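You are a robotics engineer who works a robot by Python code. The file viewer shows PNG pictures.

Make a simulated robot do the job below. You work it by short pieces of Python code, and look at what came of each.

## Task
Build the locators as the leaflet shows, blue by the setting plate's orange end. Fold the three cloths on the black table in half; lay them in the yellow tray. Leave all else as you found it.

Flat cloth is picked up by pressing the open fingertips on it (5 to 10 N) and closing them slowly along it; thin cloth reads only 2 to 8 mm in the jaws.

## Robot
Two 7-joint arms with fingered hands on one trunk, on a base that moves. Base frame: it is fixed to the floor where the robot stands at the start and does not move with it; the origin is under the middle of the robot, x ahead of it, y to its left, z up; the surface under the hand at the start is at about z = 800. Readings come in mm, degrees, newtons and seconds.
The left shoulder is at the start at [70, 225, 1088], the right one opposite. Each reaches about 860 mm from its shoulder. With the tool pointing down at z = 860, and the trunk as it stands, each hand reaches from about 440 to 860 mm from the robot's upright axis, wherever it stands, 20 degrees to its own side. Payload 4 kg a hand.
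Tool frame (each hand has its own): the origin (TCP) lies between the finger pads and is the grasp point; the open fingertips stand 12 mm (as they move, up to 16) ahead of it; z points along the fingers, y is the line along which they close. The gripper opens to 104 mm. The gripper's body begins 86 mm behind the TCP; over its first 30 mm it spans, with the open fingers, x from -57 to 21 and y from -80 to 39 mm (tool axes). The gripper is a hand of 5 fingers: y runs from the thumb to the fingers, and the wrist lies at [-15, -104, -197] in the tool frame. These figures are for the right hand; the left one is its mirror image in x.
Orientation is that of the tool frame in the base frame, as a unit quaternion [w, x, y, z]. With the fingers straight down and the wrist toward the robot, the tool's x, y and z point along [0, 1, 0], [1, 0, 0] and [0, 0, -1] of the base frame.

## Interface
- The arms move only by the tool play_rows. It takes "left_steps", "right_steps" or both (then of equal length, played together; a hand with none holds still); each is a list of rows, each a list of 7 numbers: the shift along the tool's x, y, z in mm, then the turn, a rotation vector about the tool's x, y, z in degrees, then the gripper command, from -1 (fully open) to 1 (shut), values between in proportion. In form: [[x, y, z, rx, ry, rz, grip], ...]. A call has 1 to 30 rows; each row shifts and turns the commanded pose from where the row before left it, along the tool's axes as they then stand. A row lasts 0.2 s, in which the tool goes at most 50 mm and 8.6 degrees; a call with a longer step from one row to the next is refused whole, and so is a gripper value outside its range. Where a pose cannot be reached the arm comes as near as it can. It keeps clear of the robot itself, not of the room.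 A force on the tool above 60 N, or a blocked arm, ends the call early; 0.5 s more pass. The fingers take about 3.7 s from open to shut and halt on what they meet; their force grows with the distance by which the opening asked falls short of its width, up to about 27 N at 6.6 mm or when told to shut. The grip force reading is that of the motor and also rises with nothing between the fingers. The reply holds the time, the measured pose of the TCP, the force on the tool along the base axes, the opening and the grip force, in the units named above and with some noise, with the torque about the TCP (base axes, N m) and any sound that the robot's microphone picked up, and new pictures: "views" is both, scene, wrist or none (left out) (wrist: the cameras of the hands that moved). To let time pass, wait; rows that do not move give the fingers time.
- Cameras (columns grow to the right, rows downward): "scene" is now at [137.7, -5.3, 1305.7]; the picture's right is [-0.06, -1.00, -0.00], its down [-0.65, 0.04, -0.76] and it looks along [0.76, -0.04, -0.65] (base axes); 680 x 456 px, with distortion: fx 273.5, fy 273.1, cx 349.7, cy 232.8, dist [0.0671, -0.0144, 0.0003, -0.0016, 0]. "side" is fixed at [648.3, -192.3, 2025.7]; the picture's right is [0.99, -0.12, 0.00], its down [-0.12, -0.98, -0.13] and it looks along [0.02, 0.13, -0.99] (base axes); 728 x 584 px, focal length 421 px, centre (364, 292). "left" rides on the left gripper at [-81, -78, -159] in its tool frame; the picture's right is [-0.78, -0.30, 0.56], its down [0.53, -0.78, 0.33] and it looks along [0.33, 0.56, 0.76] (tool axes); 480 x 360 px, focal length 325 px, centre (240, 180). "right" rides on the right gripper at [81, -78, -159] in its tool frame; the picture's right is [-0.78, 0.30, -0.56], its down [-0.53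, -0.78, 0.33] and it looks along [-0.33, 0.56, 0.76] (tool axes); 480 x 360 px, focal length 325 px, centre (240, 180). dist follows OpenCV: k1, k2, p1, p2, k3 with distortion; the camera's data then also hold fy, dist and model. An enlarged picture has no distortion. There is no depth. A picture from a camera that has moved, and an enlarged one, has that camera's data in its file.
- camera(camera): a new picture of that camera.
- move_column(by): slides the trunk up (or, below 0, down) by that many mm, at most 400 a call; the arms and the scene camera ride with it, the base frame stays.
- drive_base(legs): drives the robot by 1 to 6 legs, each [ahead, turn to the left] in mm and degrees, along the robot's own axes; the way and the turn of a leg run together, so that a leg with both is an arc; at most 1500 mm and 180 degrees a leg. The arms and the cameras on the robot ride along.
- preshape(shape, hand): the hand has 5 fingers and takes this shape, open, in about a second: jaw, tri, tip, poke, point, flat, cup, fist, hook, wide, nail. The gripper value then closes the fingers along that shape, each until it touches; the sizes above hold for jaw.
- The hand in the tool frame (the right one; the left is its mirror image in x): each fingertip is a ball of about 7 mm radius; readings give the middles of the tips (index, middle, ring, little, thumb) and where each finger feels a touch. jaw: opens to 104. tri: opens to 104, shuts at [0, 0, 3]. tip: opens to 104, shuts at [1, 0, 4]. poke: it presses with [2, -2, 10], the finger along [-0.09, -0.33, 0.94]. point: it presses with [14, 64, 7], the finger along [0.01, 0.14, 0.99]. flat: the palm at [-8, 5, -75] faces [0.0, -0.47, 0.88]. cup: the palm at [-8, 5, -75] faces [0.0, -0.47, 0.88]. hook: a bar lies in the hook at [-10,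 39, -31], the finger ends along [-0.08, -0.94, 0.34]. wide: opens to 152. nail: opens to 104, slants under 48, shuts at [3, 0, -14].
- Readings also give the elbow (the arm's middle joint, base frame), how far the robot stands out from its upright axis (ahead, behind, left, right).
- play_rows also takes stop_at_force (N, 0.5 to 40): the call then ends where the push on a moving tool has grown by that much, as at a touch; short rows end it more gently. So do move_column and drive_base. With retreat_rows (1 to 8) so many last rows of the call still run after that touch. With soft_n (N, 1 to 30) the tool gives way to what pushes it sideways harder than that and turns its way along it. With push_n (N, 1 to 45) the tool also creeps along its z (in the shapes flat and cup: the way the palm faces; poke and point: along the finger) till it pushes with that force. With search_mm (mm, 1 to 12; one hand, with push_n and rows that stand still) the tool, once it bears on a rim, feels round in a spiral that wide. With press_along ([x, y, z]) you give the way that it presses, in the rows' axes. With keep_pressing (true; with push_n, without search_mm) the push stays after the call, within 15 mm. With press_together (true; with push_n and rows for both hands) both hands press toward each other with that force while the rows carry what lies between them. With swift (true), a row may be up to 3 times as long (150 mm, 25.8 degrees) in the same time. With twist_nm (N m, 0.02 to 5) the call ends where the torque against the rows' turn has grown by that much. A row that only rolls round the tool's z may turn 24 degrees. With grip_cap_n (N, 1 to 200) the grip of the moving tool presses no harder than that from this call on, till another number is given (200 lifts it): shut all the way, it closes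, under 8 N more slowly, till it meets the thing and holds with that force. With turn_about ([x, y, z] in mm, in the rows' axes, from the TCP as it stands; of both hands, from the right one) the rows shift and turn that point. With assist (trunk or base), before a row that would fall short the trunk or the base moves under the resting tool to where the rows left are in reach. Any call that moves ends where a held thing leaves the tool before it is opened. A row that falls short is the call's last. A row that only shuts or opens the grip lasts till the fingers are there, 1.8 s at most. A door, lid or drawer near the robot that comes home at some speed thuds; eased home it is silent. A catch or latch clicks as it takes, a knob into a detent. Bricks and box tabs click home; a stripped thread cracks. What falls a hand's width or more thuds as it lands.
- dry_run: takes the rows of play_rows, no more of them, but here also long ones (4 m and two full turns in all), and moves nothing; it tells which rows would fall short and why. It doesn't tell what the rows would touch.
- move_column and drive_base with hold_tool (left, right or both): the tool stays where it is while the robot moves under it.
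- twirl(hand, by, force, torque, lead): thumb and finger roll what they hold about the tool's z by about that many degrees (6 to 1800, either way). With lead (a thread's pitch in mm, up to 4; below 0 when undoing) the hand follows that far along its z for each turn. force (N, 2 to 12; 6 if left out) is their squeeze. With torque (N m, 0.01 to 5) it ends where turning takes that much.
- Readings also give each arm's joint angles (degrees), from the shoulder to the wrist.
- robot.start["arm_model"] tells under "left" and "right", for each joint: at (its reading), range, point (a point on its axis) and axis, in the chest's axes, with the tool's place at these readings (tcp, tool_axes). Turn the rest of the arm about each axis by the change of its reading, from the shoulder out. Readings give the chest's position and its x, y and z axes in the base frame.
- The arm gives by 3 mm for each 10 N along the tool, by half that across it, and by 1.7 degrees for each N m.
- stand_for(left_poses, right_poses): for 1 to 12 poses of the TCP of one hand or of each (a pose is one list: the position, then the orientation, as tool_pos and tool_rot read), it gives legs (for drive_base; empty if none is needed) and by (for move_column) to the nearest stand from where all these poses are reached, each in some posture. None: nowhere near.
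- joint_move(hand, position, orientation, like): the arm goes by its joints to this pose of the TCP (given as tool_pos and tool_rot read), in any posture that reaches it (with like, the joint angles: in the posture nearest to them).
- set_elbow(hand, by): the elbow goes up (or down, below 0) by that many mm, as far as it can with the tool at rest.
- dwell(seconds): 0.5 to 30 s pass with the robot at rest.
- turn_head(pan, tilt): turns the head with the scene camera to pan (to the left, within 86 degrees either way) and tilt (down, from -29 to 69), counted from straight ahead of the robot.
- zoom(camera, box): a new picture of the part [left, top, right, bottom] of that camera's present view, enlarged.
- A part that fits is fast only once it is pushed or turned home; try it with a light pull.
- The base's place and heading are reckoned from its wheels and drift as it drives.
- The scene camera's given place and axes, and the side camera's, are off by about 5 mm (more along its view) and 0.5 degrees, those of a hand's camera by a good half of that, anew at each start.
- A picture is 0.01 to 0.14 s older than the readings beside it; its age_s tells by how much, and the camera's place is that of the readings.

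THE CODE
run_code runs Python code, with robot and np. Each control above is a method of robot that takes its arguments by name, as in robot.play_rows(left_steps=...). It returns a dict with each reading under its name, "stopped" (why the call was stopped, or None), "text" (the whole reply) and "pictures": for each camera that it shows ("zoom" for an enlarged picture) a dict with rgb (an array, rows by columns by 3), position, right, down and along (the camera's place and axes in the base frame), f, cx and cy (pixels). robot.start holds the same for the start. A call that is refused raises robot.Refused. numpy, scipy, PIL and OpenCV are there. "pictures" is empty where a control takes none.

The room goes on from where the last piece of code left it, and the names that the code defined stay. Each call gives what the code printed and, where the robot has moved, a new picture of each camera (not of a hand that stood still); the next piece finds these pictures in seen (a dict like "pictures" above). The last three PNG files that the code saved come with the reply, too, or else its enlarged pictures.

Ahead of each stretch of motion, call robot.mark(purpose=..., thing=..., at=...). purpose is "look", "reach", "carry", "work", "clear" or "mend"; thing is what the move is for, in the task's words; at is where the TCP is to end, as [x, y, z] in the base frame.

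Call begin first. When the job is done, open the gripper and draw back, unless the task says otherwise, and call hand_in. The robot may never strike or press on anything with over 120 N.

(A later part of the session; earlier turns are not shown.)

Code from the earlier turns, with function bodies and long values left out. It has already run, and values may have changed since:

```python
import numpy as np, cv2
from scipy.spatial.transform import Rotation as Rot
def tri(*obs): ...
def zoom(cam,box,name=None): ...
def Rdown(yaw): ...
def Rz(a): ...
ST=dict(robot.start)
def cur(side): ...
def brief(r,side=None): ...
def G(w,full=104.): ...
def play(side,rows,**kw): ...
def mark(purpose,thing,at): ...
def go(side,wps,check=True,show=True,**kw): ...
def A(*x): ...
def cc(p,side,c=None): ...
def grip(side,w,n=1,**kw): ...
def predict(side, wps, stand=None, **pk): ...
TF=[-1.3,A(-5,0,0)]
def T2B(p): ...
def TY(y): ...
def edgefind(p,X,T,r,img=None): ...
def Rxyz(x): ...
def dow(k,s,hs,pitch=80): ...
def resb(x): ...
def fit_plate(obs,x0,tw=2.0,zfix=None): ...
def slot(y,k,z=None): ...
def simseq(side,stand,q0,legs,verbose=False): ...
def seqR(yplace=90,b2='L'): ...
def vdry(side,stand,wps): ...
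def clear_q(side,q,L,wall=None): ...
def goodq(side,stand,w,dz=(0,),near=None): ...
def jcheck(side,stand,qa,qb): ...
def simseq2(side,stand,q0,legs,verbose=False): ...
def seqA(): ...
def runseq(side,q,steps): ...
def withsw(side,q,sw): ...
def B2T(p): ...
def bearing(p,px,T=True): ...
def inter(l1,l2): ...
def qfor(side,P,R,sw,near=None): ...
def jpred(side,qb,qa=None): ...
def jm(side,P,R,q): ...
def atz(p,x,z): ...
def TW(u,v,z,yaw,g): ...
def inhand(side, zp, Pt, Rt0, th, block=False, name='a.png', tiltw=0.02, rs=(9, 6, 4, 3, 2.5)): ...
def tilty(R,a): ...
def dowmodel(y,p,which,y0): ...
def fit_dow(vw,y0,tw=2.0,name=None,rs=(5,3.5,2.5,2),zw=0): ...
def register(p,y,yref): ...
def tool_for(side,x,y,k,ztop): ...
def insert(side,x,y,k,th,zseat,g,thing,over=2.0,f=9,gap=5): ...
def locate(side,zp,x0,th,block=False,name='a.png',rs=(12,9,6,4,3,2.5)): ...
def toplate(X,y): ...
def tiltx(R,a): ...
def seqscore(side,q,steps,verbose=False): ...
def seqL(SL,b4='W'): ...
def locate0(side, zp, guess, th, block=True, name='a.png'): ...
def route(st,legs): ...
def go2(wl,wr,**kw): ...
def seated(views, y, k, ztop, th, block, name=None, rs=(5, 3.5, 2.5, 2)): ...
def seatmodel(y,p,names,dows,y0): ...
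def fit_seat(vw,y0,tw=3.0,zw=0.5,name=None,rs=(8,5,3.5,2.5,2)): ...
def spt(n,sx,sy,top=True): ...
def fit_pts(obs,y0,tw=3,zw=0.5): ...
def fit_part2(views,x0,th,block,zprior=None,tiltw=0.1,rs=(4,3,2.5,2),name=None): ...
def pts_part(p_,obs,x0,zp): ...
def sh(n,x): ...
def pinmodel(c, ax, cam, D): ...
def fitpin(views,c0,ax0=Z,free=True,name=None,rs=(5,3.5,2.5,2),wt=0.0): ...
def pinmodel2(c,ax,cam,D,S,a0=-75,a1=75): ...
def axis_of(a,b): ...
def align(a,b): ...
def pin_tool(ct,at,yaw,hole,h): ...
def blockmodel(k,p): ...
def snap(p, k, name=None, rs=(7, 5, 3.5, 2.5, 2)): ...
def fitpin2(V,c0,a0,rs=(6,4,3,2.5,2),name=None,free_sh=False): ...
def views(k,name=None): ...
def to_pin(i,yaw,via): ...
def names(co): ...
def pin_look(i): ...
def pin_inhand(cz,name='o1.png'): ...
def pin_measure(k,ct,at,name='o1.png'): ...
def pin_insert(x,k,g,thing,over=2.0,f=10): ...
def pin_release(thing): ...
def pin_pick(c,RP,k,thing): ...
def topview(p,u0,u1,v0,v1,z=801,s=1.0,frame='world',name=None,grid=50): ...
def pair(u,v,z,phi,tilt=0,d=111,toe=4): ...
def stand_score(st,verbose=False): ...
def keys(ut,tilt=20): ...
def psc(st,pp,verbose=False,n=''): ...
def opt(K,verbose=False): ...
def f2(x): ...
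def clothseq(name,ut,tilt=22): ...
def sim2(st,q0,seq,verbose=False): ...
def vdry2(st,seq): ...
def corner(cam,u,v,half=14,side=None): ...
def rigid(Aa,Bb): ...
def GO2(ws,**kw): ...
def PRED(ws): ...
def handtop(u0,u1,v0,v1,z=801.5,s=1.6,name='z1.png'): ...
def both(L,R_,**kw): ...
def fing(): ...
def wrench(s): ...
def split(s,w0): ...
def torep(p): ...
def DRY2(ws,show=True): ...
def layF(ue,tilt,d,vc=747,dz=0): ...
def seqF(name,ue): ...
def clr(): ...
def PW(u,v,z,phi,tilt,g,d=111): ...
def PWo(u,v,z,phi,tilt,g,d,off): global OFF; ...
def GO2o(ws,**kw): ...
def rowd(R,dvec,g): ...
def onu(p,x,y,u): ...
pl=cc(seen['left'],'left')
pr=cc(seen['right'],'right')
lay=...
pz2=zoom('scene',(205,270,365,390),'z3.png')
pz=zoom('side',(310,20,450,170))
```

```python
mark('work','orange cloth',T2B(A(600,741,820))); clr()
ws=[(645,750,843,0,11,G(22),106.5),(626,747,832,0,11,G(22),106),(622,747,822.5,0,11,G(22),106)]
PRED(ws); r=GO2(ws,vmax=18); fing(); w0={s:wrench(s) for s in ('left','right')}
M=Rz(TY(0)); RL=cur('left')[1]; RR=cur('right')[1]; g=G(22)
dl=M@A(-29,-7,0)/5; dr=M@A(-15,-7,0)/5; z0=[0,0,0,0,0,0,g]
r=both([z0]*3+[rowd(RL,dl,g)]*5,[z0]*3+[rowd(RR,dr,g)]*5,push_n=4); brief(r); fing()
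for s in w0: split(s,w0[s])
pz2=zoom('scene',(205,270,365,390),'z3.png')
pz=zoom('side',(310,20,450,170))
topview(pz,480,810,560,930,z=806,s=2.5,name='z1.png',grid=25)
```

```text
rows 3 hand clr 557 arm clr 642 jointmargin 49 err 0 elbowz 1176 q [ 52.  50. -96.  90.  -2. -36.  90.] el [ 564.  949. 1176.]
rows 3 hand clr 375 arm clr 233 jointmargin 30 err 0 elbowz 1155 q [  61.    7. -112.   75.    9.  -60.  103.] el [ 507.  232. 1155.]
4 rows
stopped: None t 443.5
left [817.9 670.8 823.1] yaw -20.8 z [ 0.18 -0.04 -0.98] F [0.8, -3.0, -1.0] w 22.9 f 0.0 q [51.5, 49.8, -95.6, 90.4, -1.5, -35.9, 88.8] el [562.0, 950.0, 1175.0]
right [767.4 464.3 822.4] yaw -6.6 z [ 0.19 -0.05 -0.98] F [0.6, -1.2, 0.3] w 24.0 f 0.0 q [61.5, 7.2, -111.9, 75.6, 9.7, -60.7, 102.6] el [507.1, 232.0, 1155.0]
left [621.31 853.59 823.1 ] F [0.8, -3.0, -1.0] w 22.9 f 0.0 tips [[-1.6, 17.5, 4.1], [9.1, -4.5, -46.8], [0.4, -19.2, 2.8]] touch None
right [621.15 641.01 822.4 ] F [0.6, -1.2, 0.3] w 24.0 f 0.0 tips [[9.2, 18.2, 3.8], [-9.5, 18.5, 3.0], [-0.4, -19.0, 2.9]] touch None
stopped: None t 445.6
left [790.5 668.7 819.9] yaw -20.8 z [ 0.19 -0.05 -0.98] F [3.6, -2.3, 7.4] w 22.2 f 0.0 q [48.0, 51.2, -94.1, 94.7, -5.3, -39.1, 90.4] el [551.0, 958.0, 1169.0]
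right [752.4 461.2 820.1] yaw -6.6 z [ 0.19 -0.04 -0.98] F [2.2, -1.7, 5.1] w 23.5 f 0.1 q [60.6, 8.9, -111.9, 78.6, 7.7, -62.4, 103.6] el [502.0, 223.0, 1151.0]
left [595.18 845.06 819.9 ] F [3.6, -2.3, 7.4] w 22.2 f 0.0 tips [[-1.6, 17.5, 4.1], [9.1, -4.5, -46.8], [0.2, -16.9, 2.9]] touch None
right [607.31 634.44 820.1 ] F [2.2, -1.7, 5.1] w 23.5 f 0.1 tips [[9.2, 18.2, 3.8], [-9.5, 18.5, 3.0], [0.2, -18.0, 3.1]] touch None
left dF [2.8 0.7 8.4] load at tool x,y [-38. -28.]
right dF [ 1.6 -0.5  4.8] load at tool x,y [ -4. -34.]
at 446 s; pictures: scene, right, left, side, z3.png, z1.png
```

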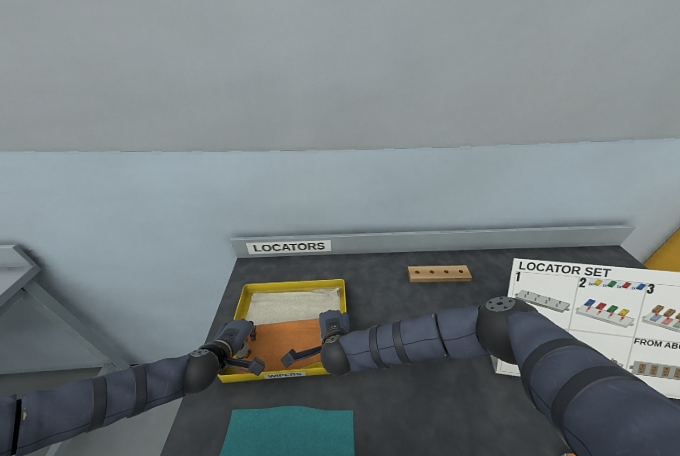

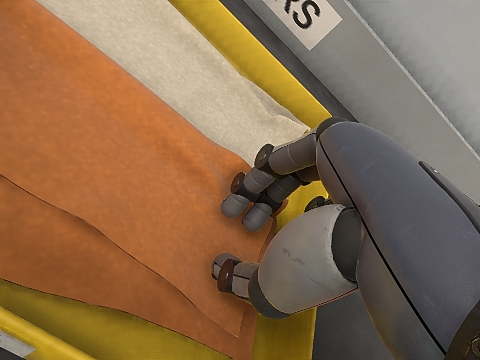

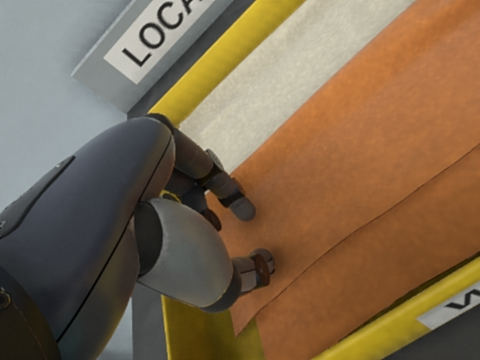

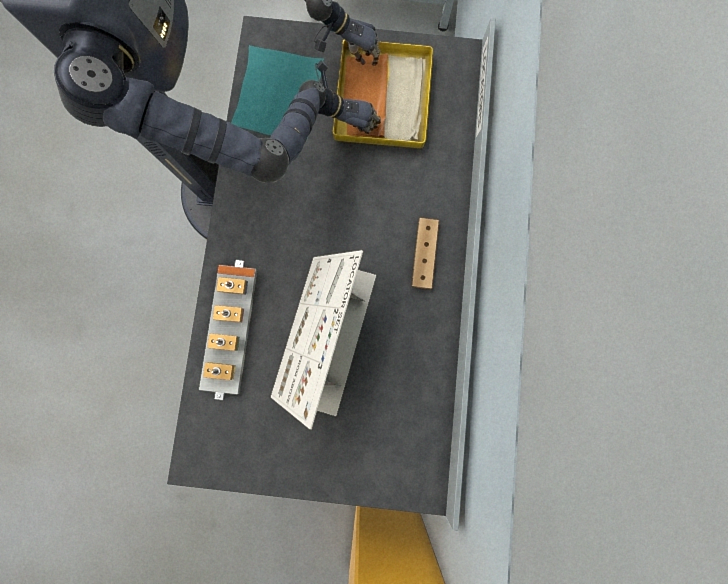

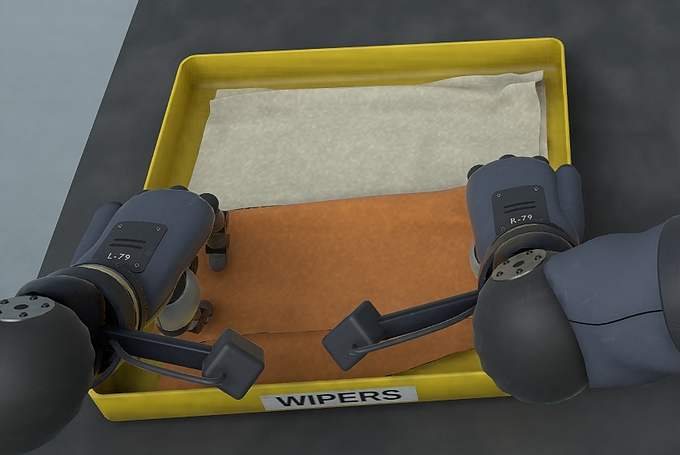

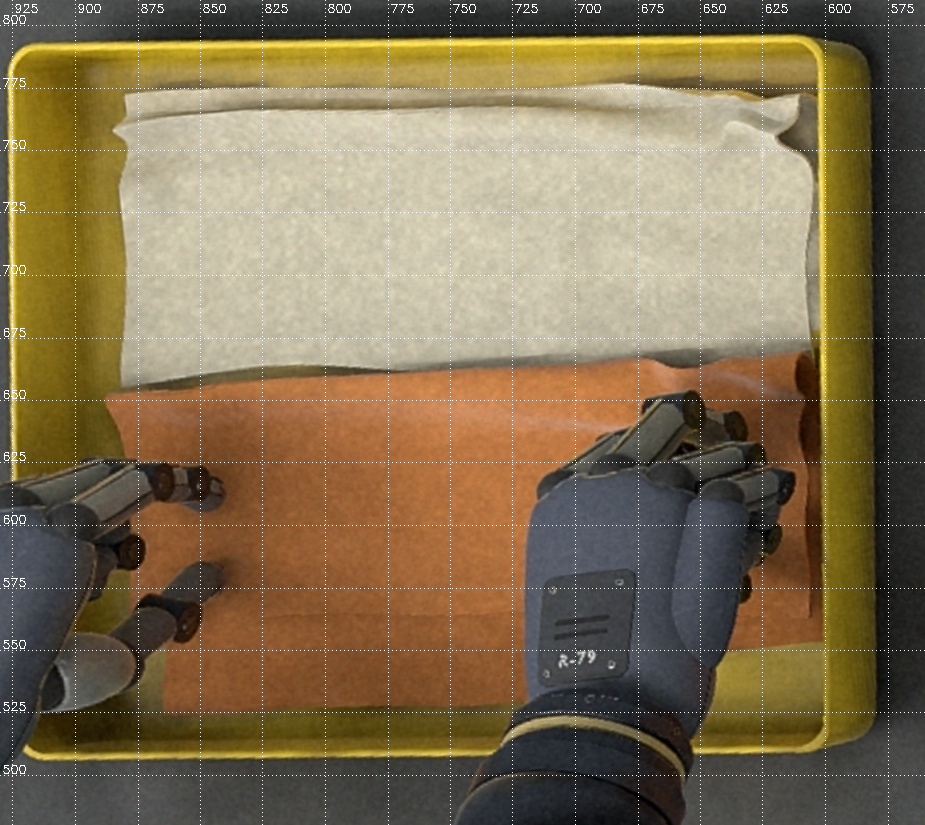

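```python
RL=cur('left')[1]; RR=cur('right')[1]; clr()
r=both([rowd(RL,A(0,0,2.4),g),z0,z0],[rowd(RR,A(0,0,1.3),g),z0,z0]); fing()
for s in w0: split(s,w0[s])
```

```text
left [594.   845.29 821.2 ] F [2.3, -2.3, 5.8] w 24.0 f 0.0 tips [[-1.6, 17.5, 4.1], [9.1, -4.5, -46.8], [-1.5, -21.1, 2.8]] touch None
right [607.51 634.9  821.4 ] F [2.4, -1.6, 5.5] w 21.1 f 0.1 tips [[9.2, 18.2, 3.8], [-9.5, 18.5, 3.0], [-0.1, -18.6, 4.3]] touch None
left dF [1.5 0.7 6.8] load at tool x,y [-41. -39.]
right dF [ 1.8 -0.4  5.2] load at tool x,y [-13. -29.]
at 447 s; pictures: scene, side
```

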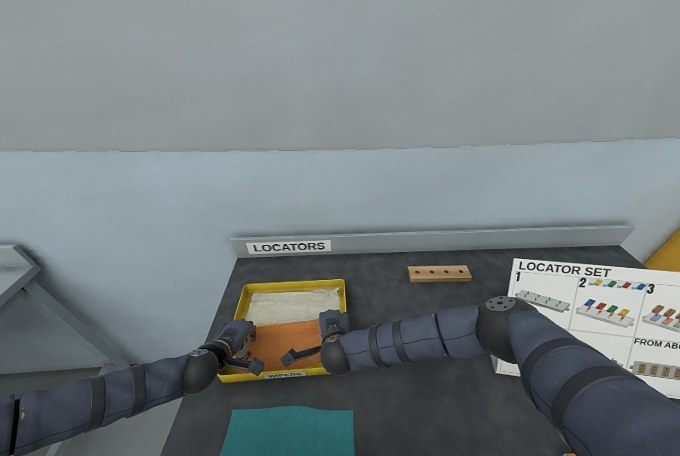

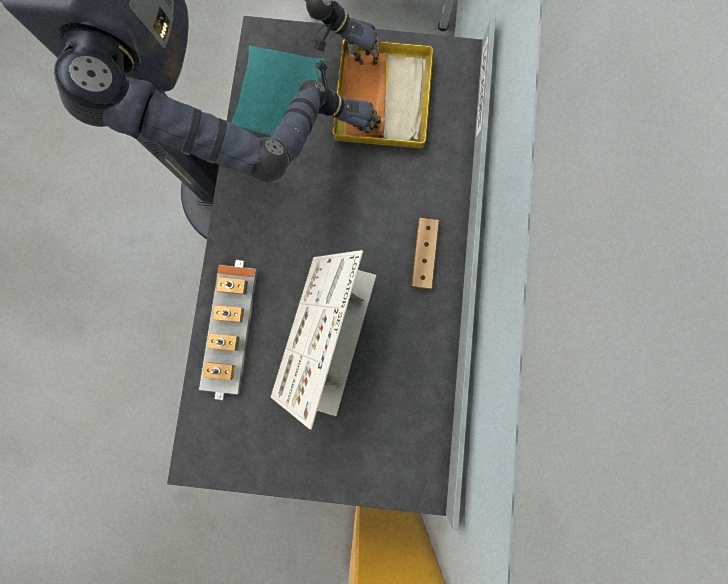

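```python
clr(); r=both([rowd(RL,A(0,0,2.2),g),z0,z0],[rowd(RR,A(0,0,1.7),g),z0,z0]); fing()
for s in w0: split(s,w0[s])
for s in ('left','right'):
    P,R=cur(s); print(s,[B2T(P+R@np.array(ST[s+'_fingertips'][i])).round(1) for i in (0,4)])
pz=zoom('side',(310,20,450,170))
topview(pz,480,810,560,930,z=806,s=2.5,name='z1.png',grid=25)
handtop(500,690,580,910,z=807,s=2.2,name='z2.png')
```

```text
left [593.32 845.94 821.1 ] F [1.3, -3.3, 1.0] w 23.8 f 0.0 tips [[-1.6, 17.5, 4.1], [9.1, -4.5, -46.8], [0.6, -19.8, 2.5]] touch None
right [607.09 634.49 821.3 ] F [0.6, -1.3, 3.1] w 23.5 f 0.1 tips [[9.2, 18.2, 3.8], [-9.5, 18.5, 3.0], [-0.1, -20.9, 2.9]] touch None
left dF [ 0.5 -0.3  2. ] load at tool x,y [-120.  -76.]
right dF [ 0.  -0.1  2.8] load at tool x,y [-30. -35.]
left [array([611. , 842.2, 820.3]), array([574.6, 849. , 814.9])]
right [array([624.5, 645.8, 820.9]), array([587.3, 631.9, 814.4])]
at 448 s; pictures: scene, side, z1.png, z2.png
```

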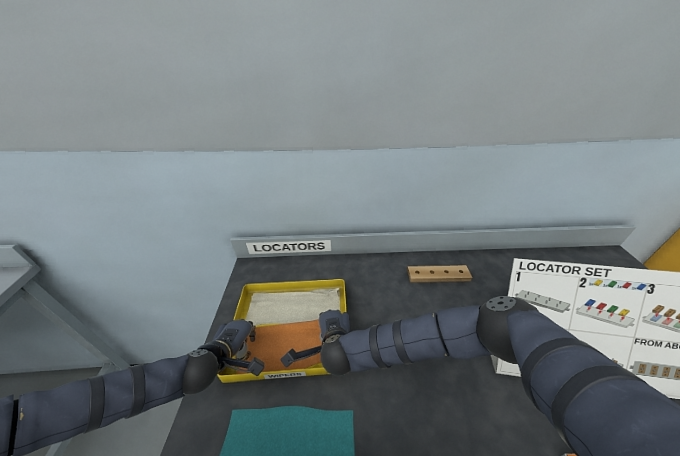

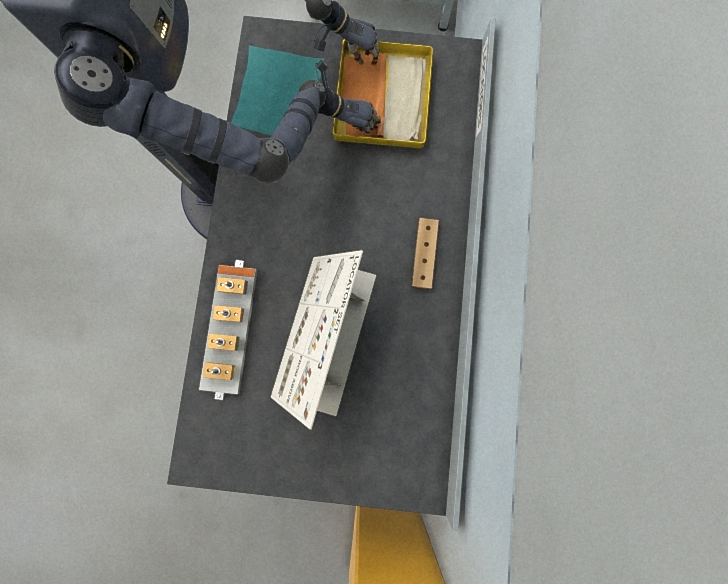

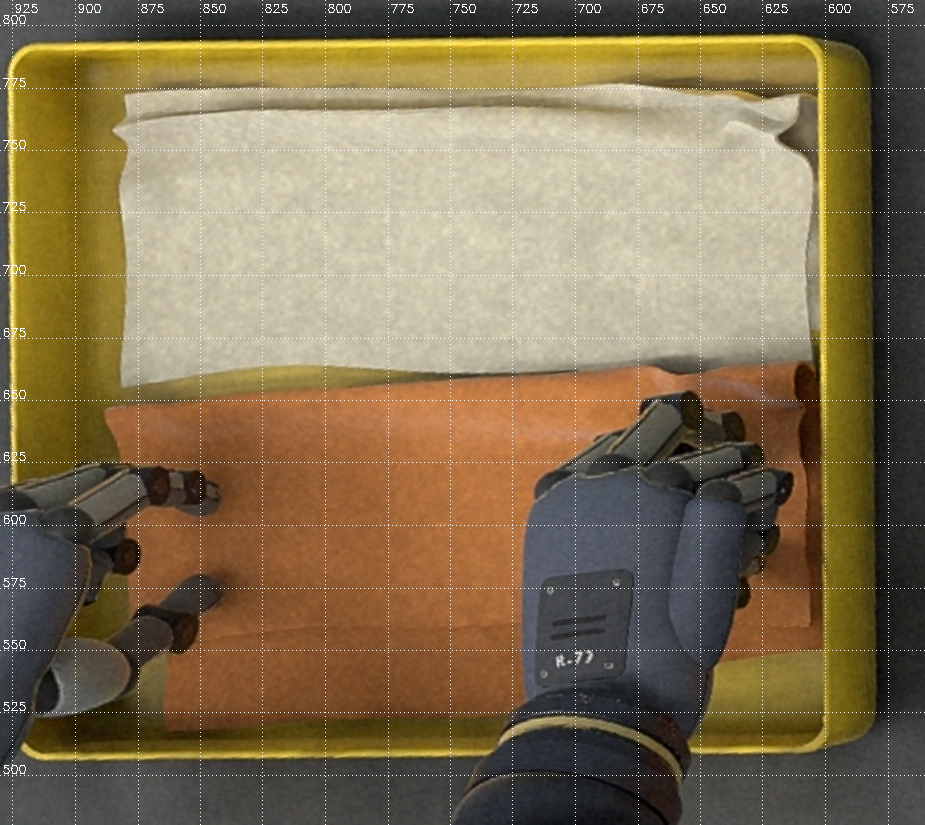

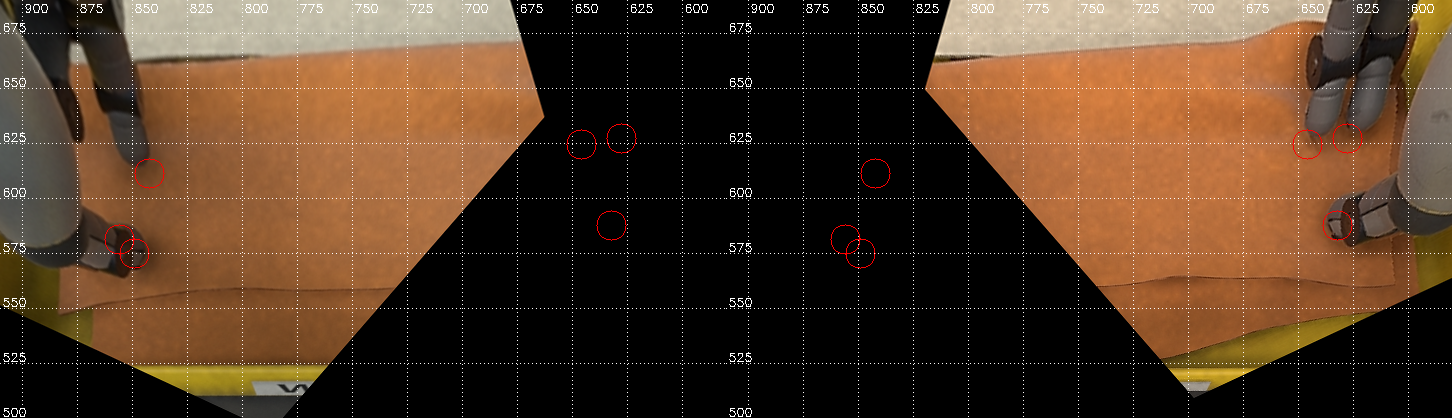

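```python
def RT(tilt,toe): return Rz(TY(0))@Rot.from_rotvec([0,-tilt,0],degrees=True).as_matrix()@Rdown(toe)
Rl=Rz(TY(0))@Rz(-20)@Rot.from_rotvec([0,-10,0],degrees=True).as_matrix()@Rdown(0)
th=A(0,-54,2.5); Pl=T2B(A(566,875,828))-Rl@th; print(B2T(Pl))
P,R=cur('left'); wps=[(P+A(0,0,13),R,G(22)),(Pl,Rl,G(92))]
predict('left',wps); mark('mend','orange cloth',Pl); clr()
r=go('left',wps,vmax=12,wmax=3); r=grip('left',92); fing()
P,R=cur('left'); print([B2T(P+R@np.array(t)).round(1) for t in ST['left_fingertips']])
p=zoom('left',(150,200,400,360),'z3.png')
pz=zoom('side',(310,20,450,170))
topview(pz,480,810,560,930,z=806,s=2.5,name='z1.png',grid=25)
handtop(500,690,780,930,z=806,s=4,name='z2.png')
```

```text
[615.56 856.96 839.84]
rows 3 hand clr 562 arm clr 645 jointmargin 46 err 0 elbowz 1182 q [  58.   54. -101.   90.    5.  -21.   78.] el [ 564.  966. 1203.]
7 rows
stopped: None t 449.7
left [813.2 675.7 839.7] yaw -33.9 z [ 0.15 -0.1  -0.98] F [0.3, -2.1, -1.5] w 95.0 f 0.2 q [57.0, 54.0, -100.2, 90.3, 5.2, -20.9, 77.3] el [563.0, 967.0, 1202.0]
left [615.82 857.09 839.9 ] F [0.1, -2.1, -1.5] w 95.3 f 0.0 tips [[-0.1, 52.9, 3.8], [9.1, -4.5, -46.8], [-0.3, -53.4, 2.0]] touch None
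right [606.76 634.61 821.1 ] F [0.4, -0.6, 2.8] w 21.8 f 0.0 tips [[9.2, 18.2, 3.8], [-9.5, 18.5, 3.0], [0.0, -19.1, 3.4]] touch None
[array([665.3, 839. , 845.5]), array([606.9, 869.9, 885.2]), array([608.7, 886. , 892.9]), array([611.1, 897.7, 899.6]), array([566.7, 874.7, 828.5])]
at 450 s; pictures: scene, left, side, z3.png, z1.png, z2.png
```

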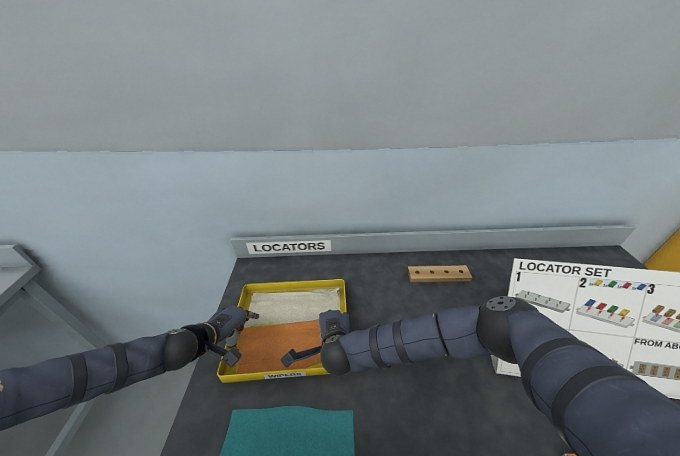

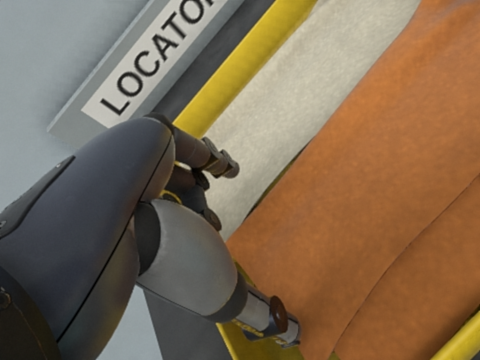

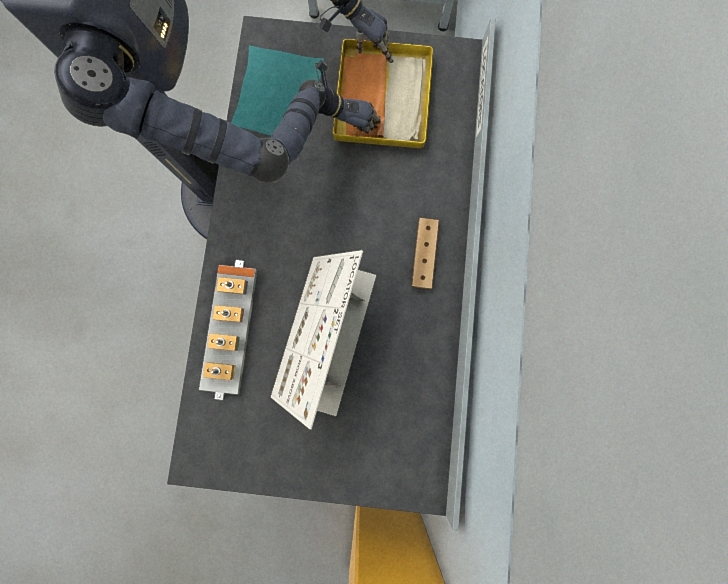

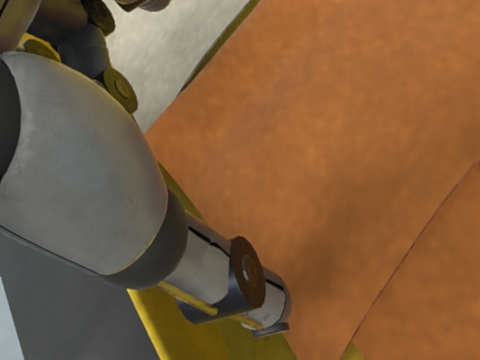

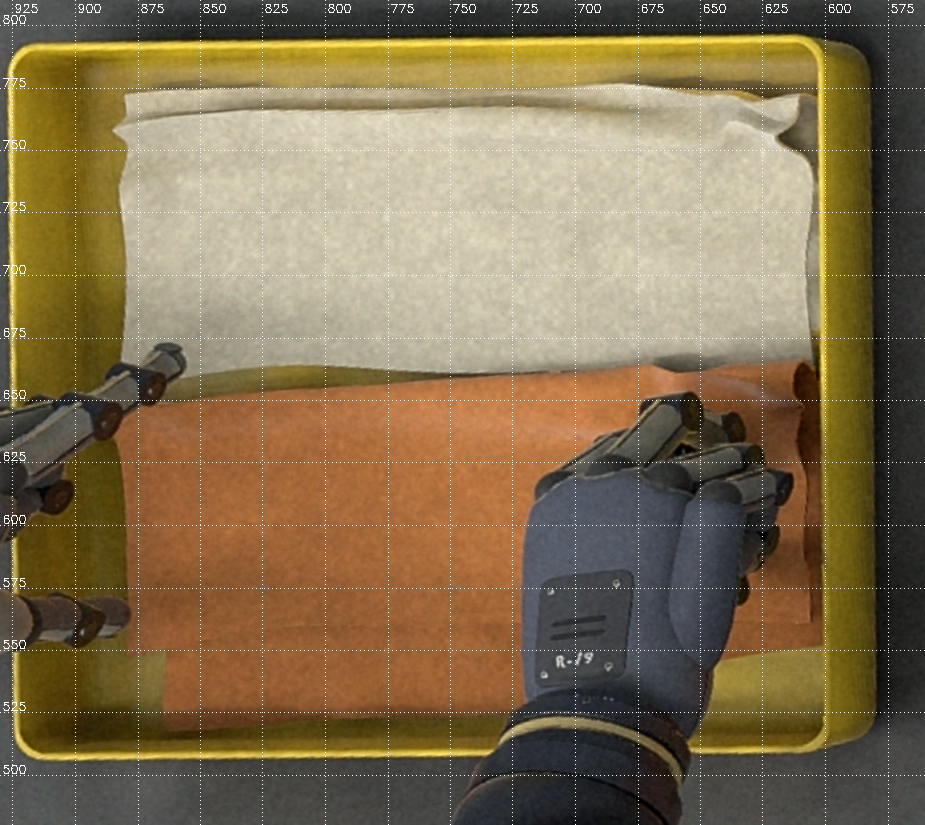

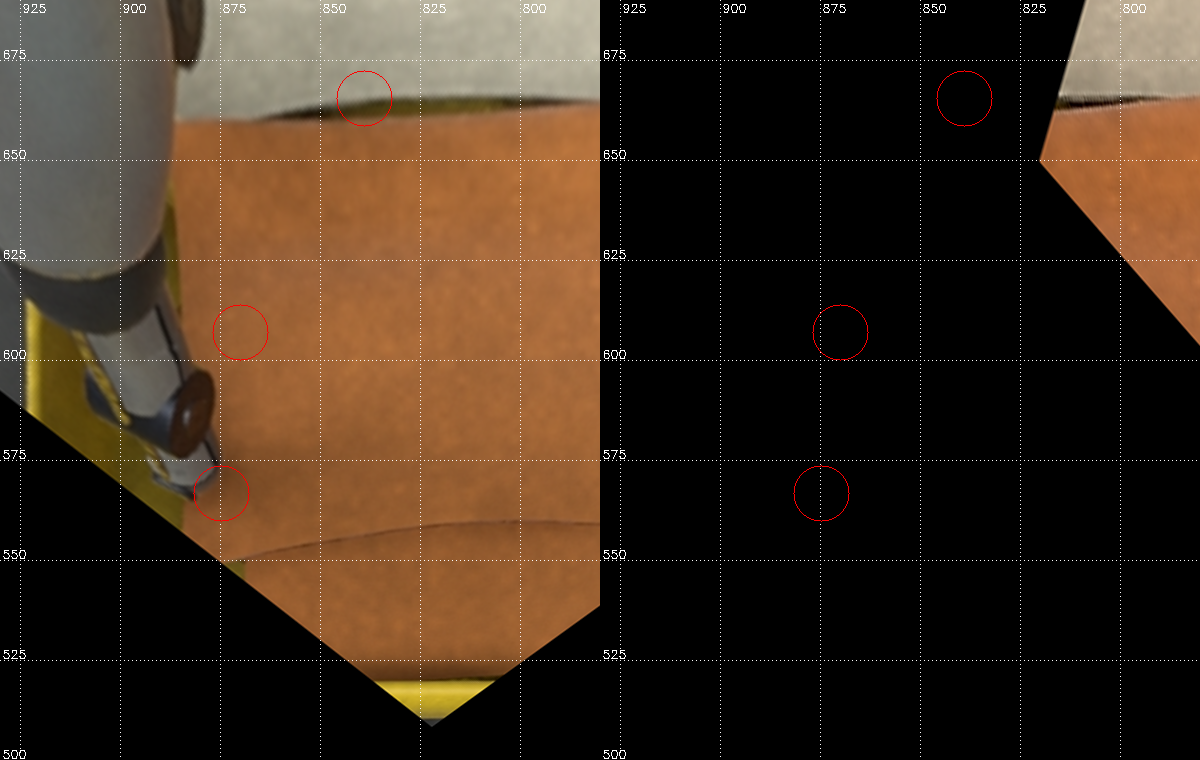

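```python
P,R=cur('left'); g2=G(92); w0['left']=wrench('left'); mark('work','orange cloth',P+M@A(-28,3,-16)); clr()
r=play('left',[rowd(R,M@A(0,2.2,-7),g2),rowd(R,M@A(0,1,-5.5),g2),rowd(R,A(0,0,-3),g2)]); fing(); split('left',w0['left'])
P,R=cur('left'); print(B2T(P+R@np.array(ST['left_fingertips'][4])))
```

```text
left [616.06 859.93 824.5 ] F [-0.7, -1.5, 1.6] w 95.3 f 0.2 tips [[-0.1, 52.9, 3.8], [9.1, -4.5, -46.8], [-0.3, -53.4, 2.0]] touch None
right [606.95 634.25 820.3 ] F [0.8, -0.6, 0.7] w 25.3 f 0.0 tips [[9.2, 18.2, 3.8], [-9.5, 18.5, 3.0], [0.6, -19.0, 2.0]] touch None
left dF [-0.8  0.6  3.1] load at tool x,y [ 1. -4.]
[566.87 877.5  813.2 ]
at 451 s; pictures: scene, right, left, side
```

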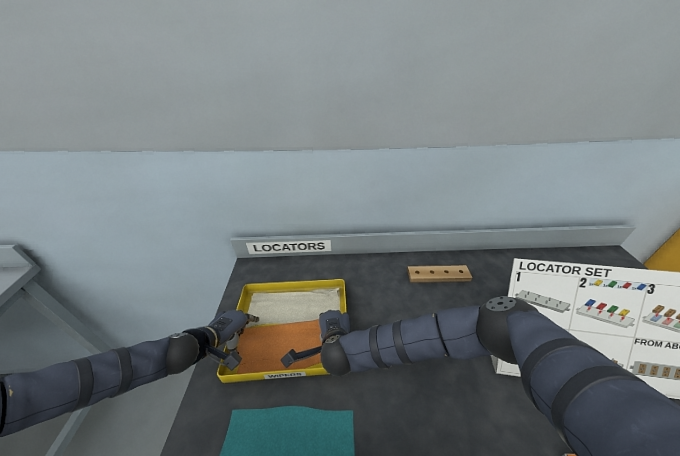

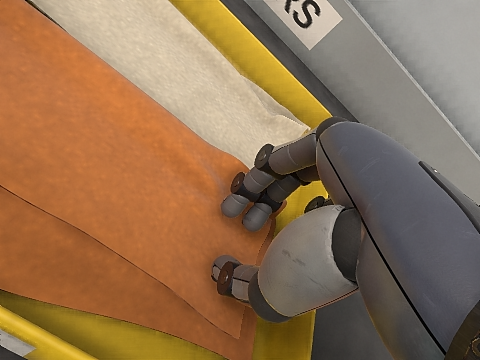

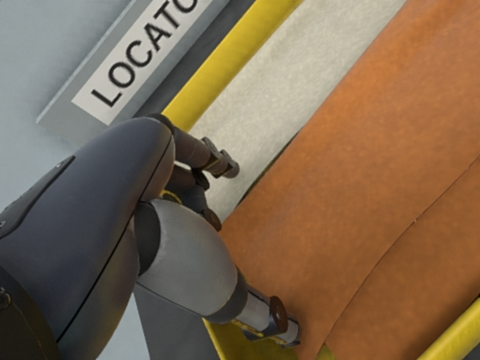

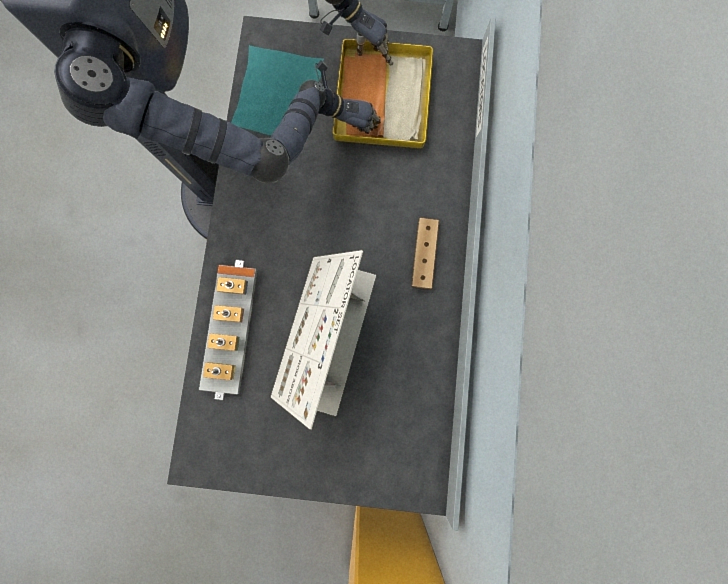

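```python
clr(); r=play('left',[rowd(R,M@A(-5,0,-0.4),g2)]+[rowd(R,M@A(-5,0,0),g2)]*2); fing(); split('left',w0['left'])
pz=zoom('side',(310,20,450,170))
topview(pz,480,810,560,930,z=806,s=2.5,name='z1.png',grid=25)
handtop(500,690,780,930,z=806,s=4,name='z2.png')
```

```text
left [600.93 860.36 824.4 ] F [-0.1, -3.3, 2.0] w 93.5 f 0.1 tips [[-0.1, 52.9, 3.8], [9.1, -4.5, -46.8], [-0.3, -53.4, 2.0]] touch None
right [606.99 634.05 820.8 ] F [0.7, -1.2, 2.0] w 23.5 f 0.1 tips [[9.2, 18.2, 3.8], [-9.5, 18.5, 3.0], [-0.2, -19.7, 3.1]] touch None
left dF [-0.2 -1.2  3.5] load at tool x,y [ 55. -36.]
at 452 s; pictures: scene, left, side, z1.png, z2.png
```

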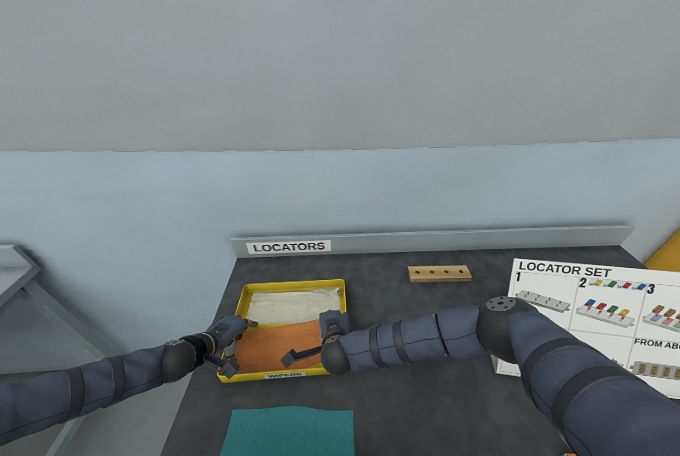

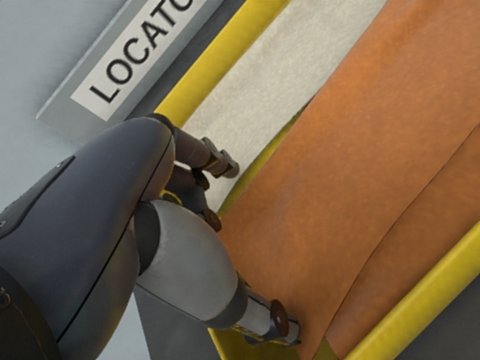

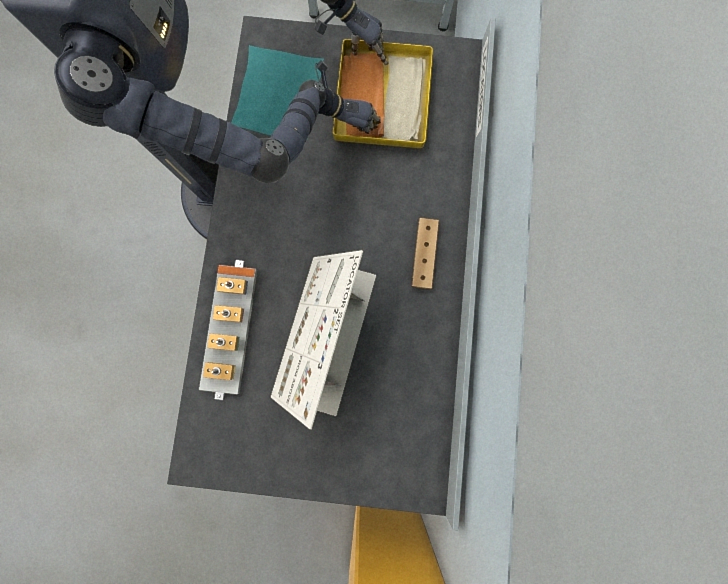

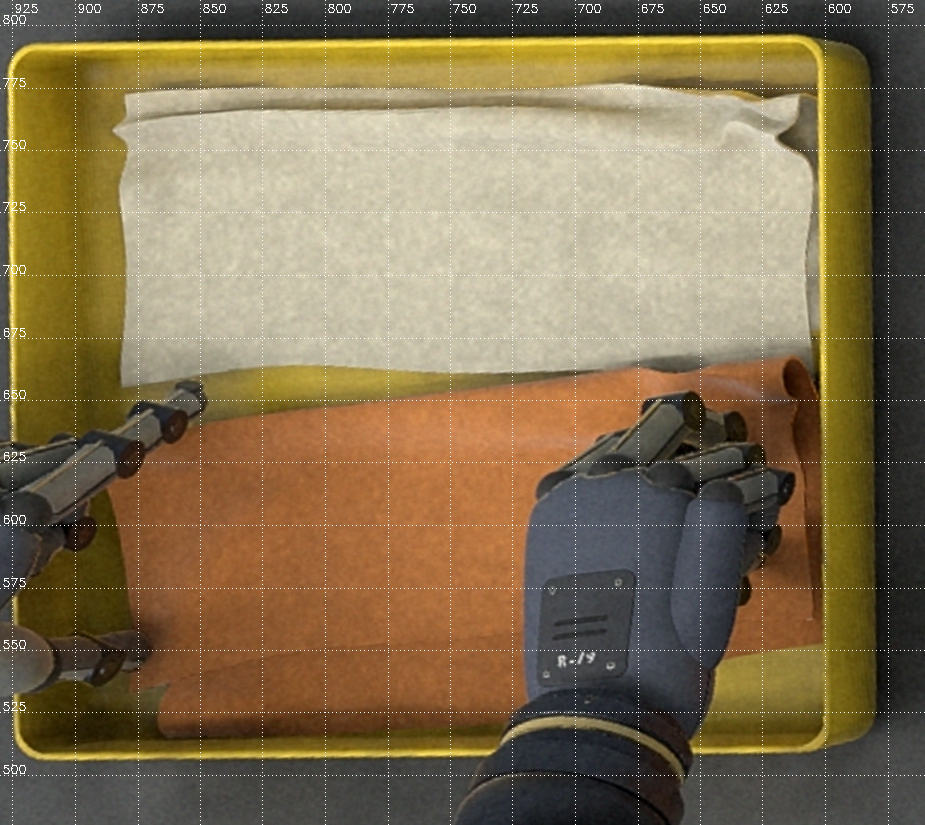

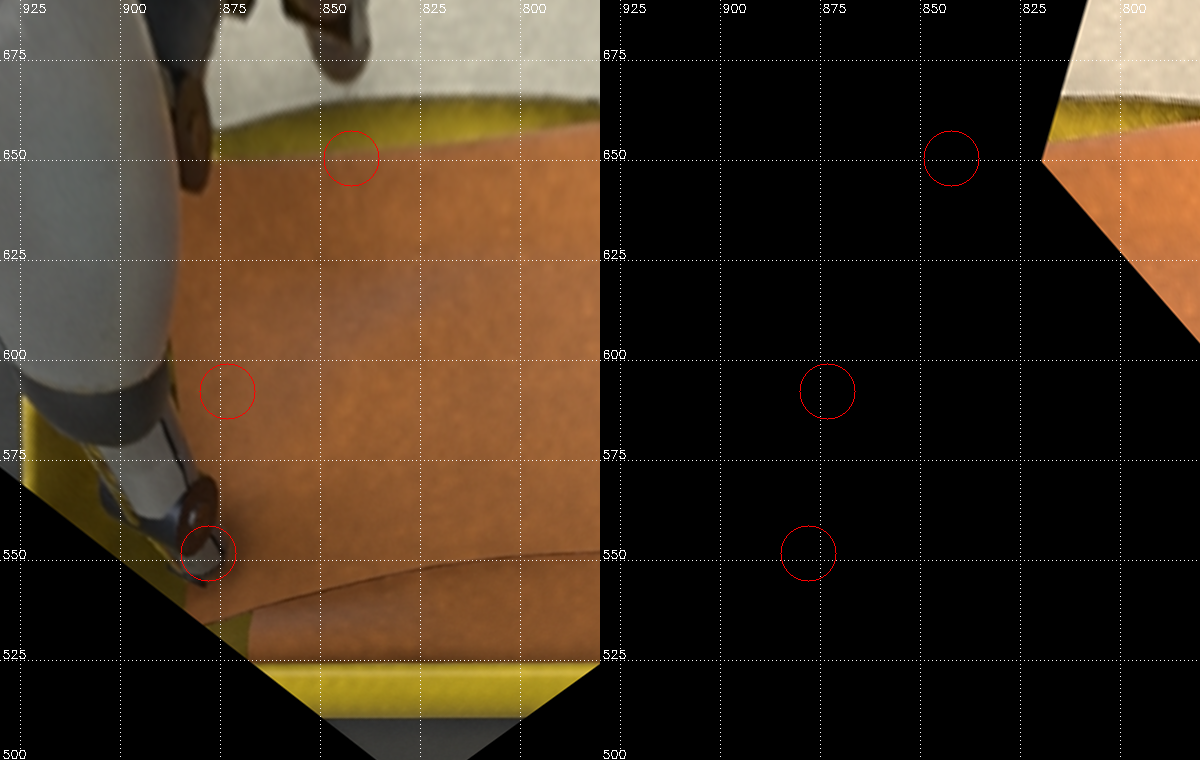

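```python
clr(); r=play('left',[rowd(R,M@A(-4,-0.3,0),g2)]*3); fing(); split('left',w0['left'])
pz=zoom('side',(310,20,450,170))
topview(pz,480,810,560,930,z=806,s=2.5,name='z1.png',grid=25)
handtop(500,690,780,930,z=806,s=4,name='z2.png')
pz2=zoom('scene',(205,300,325,390),'z3.png')
```

```text
left [588.6  859.41 824.5 ] F [0.1, -2.1, 2.9] w 94.2 f 0.1 tips [[-0.1, 52.9, 3.8], [9.1, -4.5, -46.8], [-0.3, -53.4, 2.0]] touch None
right [606.9  634.44 821.1 ] F [1.1, -1.0, 2.0] w 22.2 f 0.0 tips [[9.2, 18.2, 3.8], [-9.5, 18.5, 3.0], [-0.2, -19.7, 3.1]] touch None
left dF [0.  0.  4.4] load at tool x,y [ 22. -28.]
at 453 s; pictures: scene, left, side, z1.png, z2.png, z3.png
```

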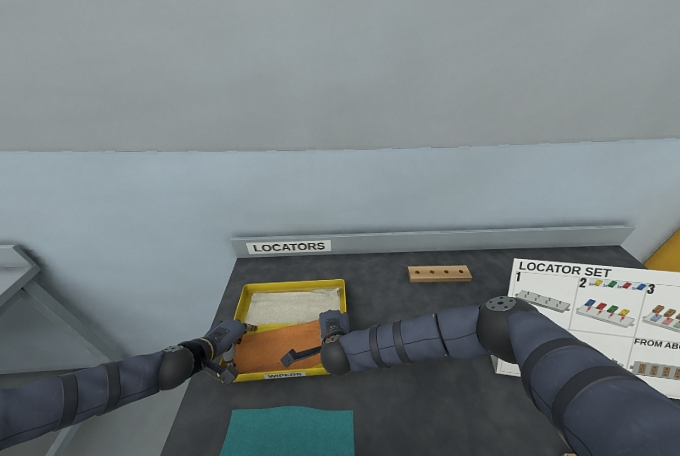

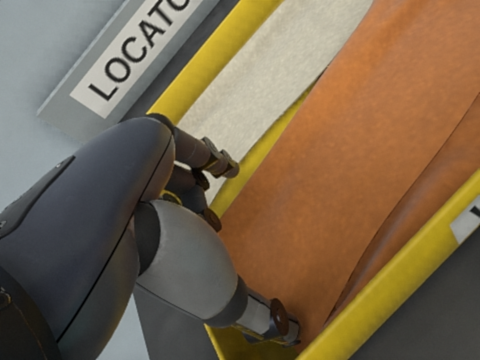

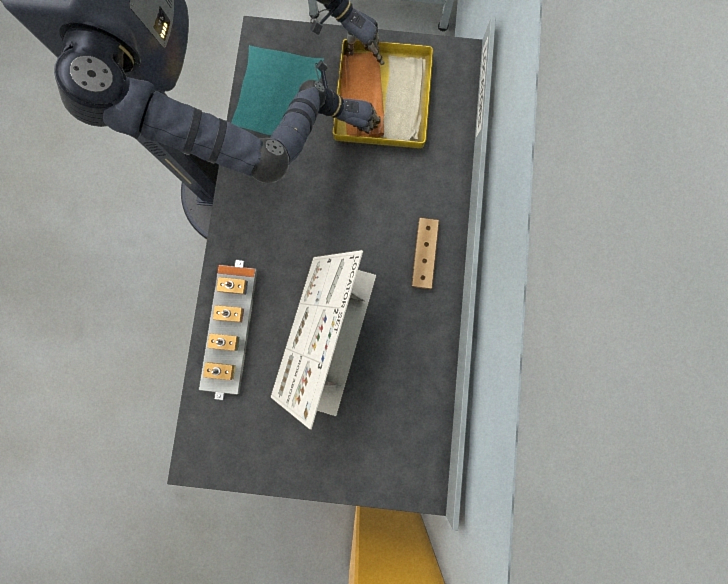

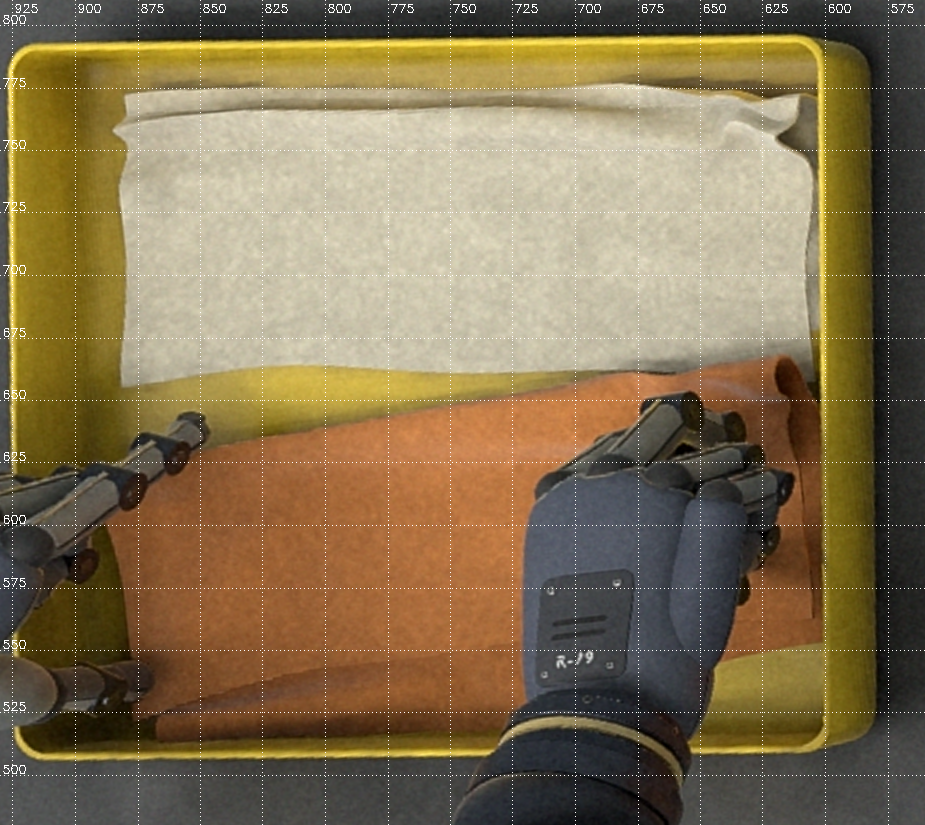

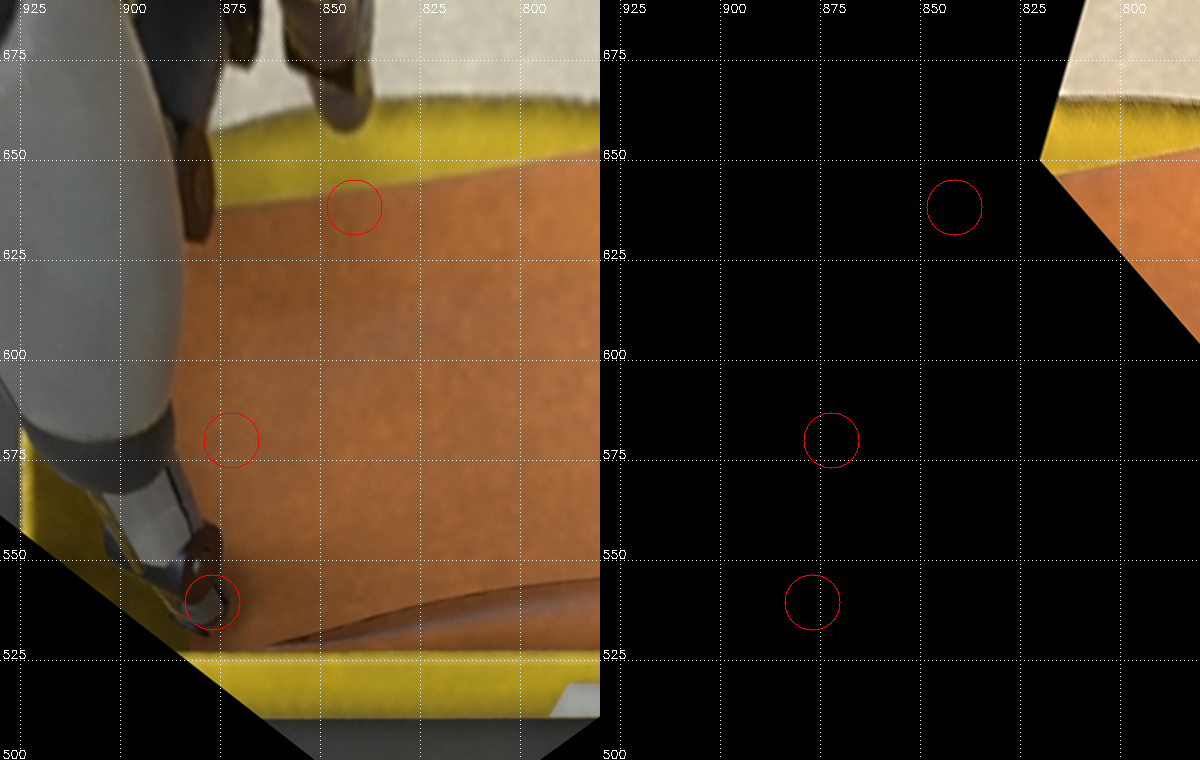

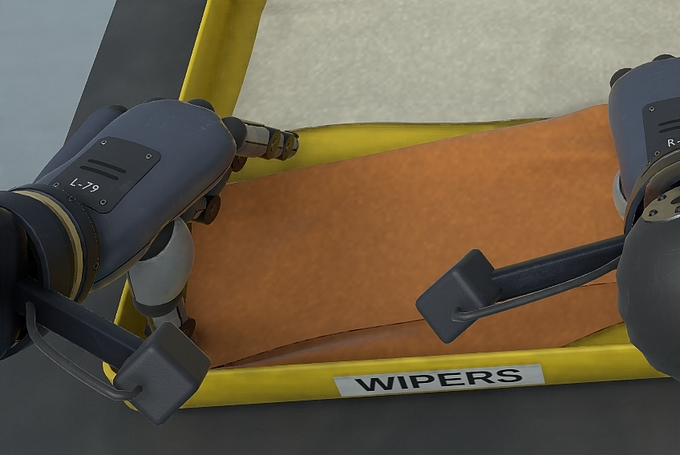

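```python
pz=zoom('side',(215,25,345,155))
topview(pz,160,490,540,910,z=801.5,s=2.6,name='z1.png',grid=25)
print(TF); print({k:ST[k] for k in ST if 'base' in k or 'chest' in k})
g50=G(50)
ws=[(600,747,880,0,8,g50,110),(500,735,915,-3,2,g50,108),(419,726,880,-4.5,0,g50,107.5),(419,726,815,-4.5,0,g50,107.5),(419,726,900,-4.5,0,g50,107.5),(470,730,1005,-2,0,g50,107.5),(625,745,1005,0,4,g50,107.5),(625,745,965,0,6,g50,107.5),(745,745,838,0,12,g50,107.5)]
PRED(ws); DRY2(ws)
```

```text
[-0.6, array([ 12.11, -11.36,   0.  ])]
{'chest position': [215.9, 553.9, 1319.0], 'chest axes': [[0.974, -0.2264, 0.0004], [0.2264, 0.974, 0.0001], [-0.0004, 0.0, 1.0]]}
rows 26 hand clr 555 arm clr 638 jointmargin 5 err 0 elbowz 1176 q [ 60.  35. -96.  63.  18. -23.  73.] el [ 610.  873. 1176.]
rows 26 hand clr 362 arm clr 218 jointmargin 16 err 0 elbowz 1123 q [  62.   -2. -103.   44.   18.  -40.   85.] el [ 520.  282. 1159.]
every row is in reach
at 453 s; pictures: scene, side, z1.png
```

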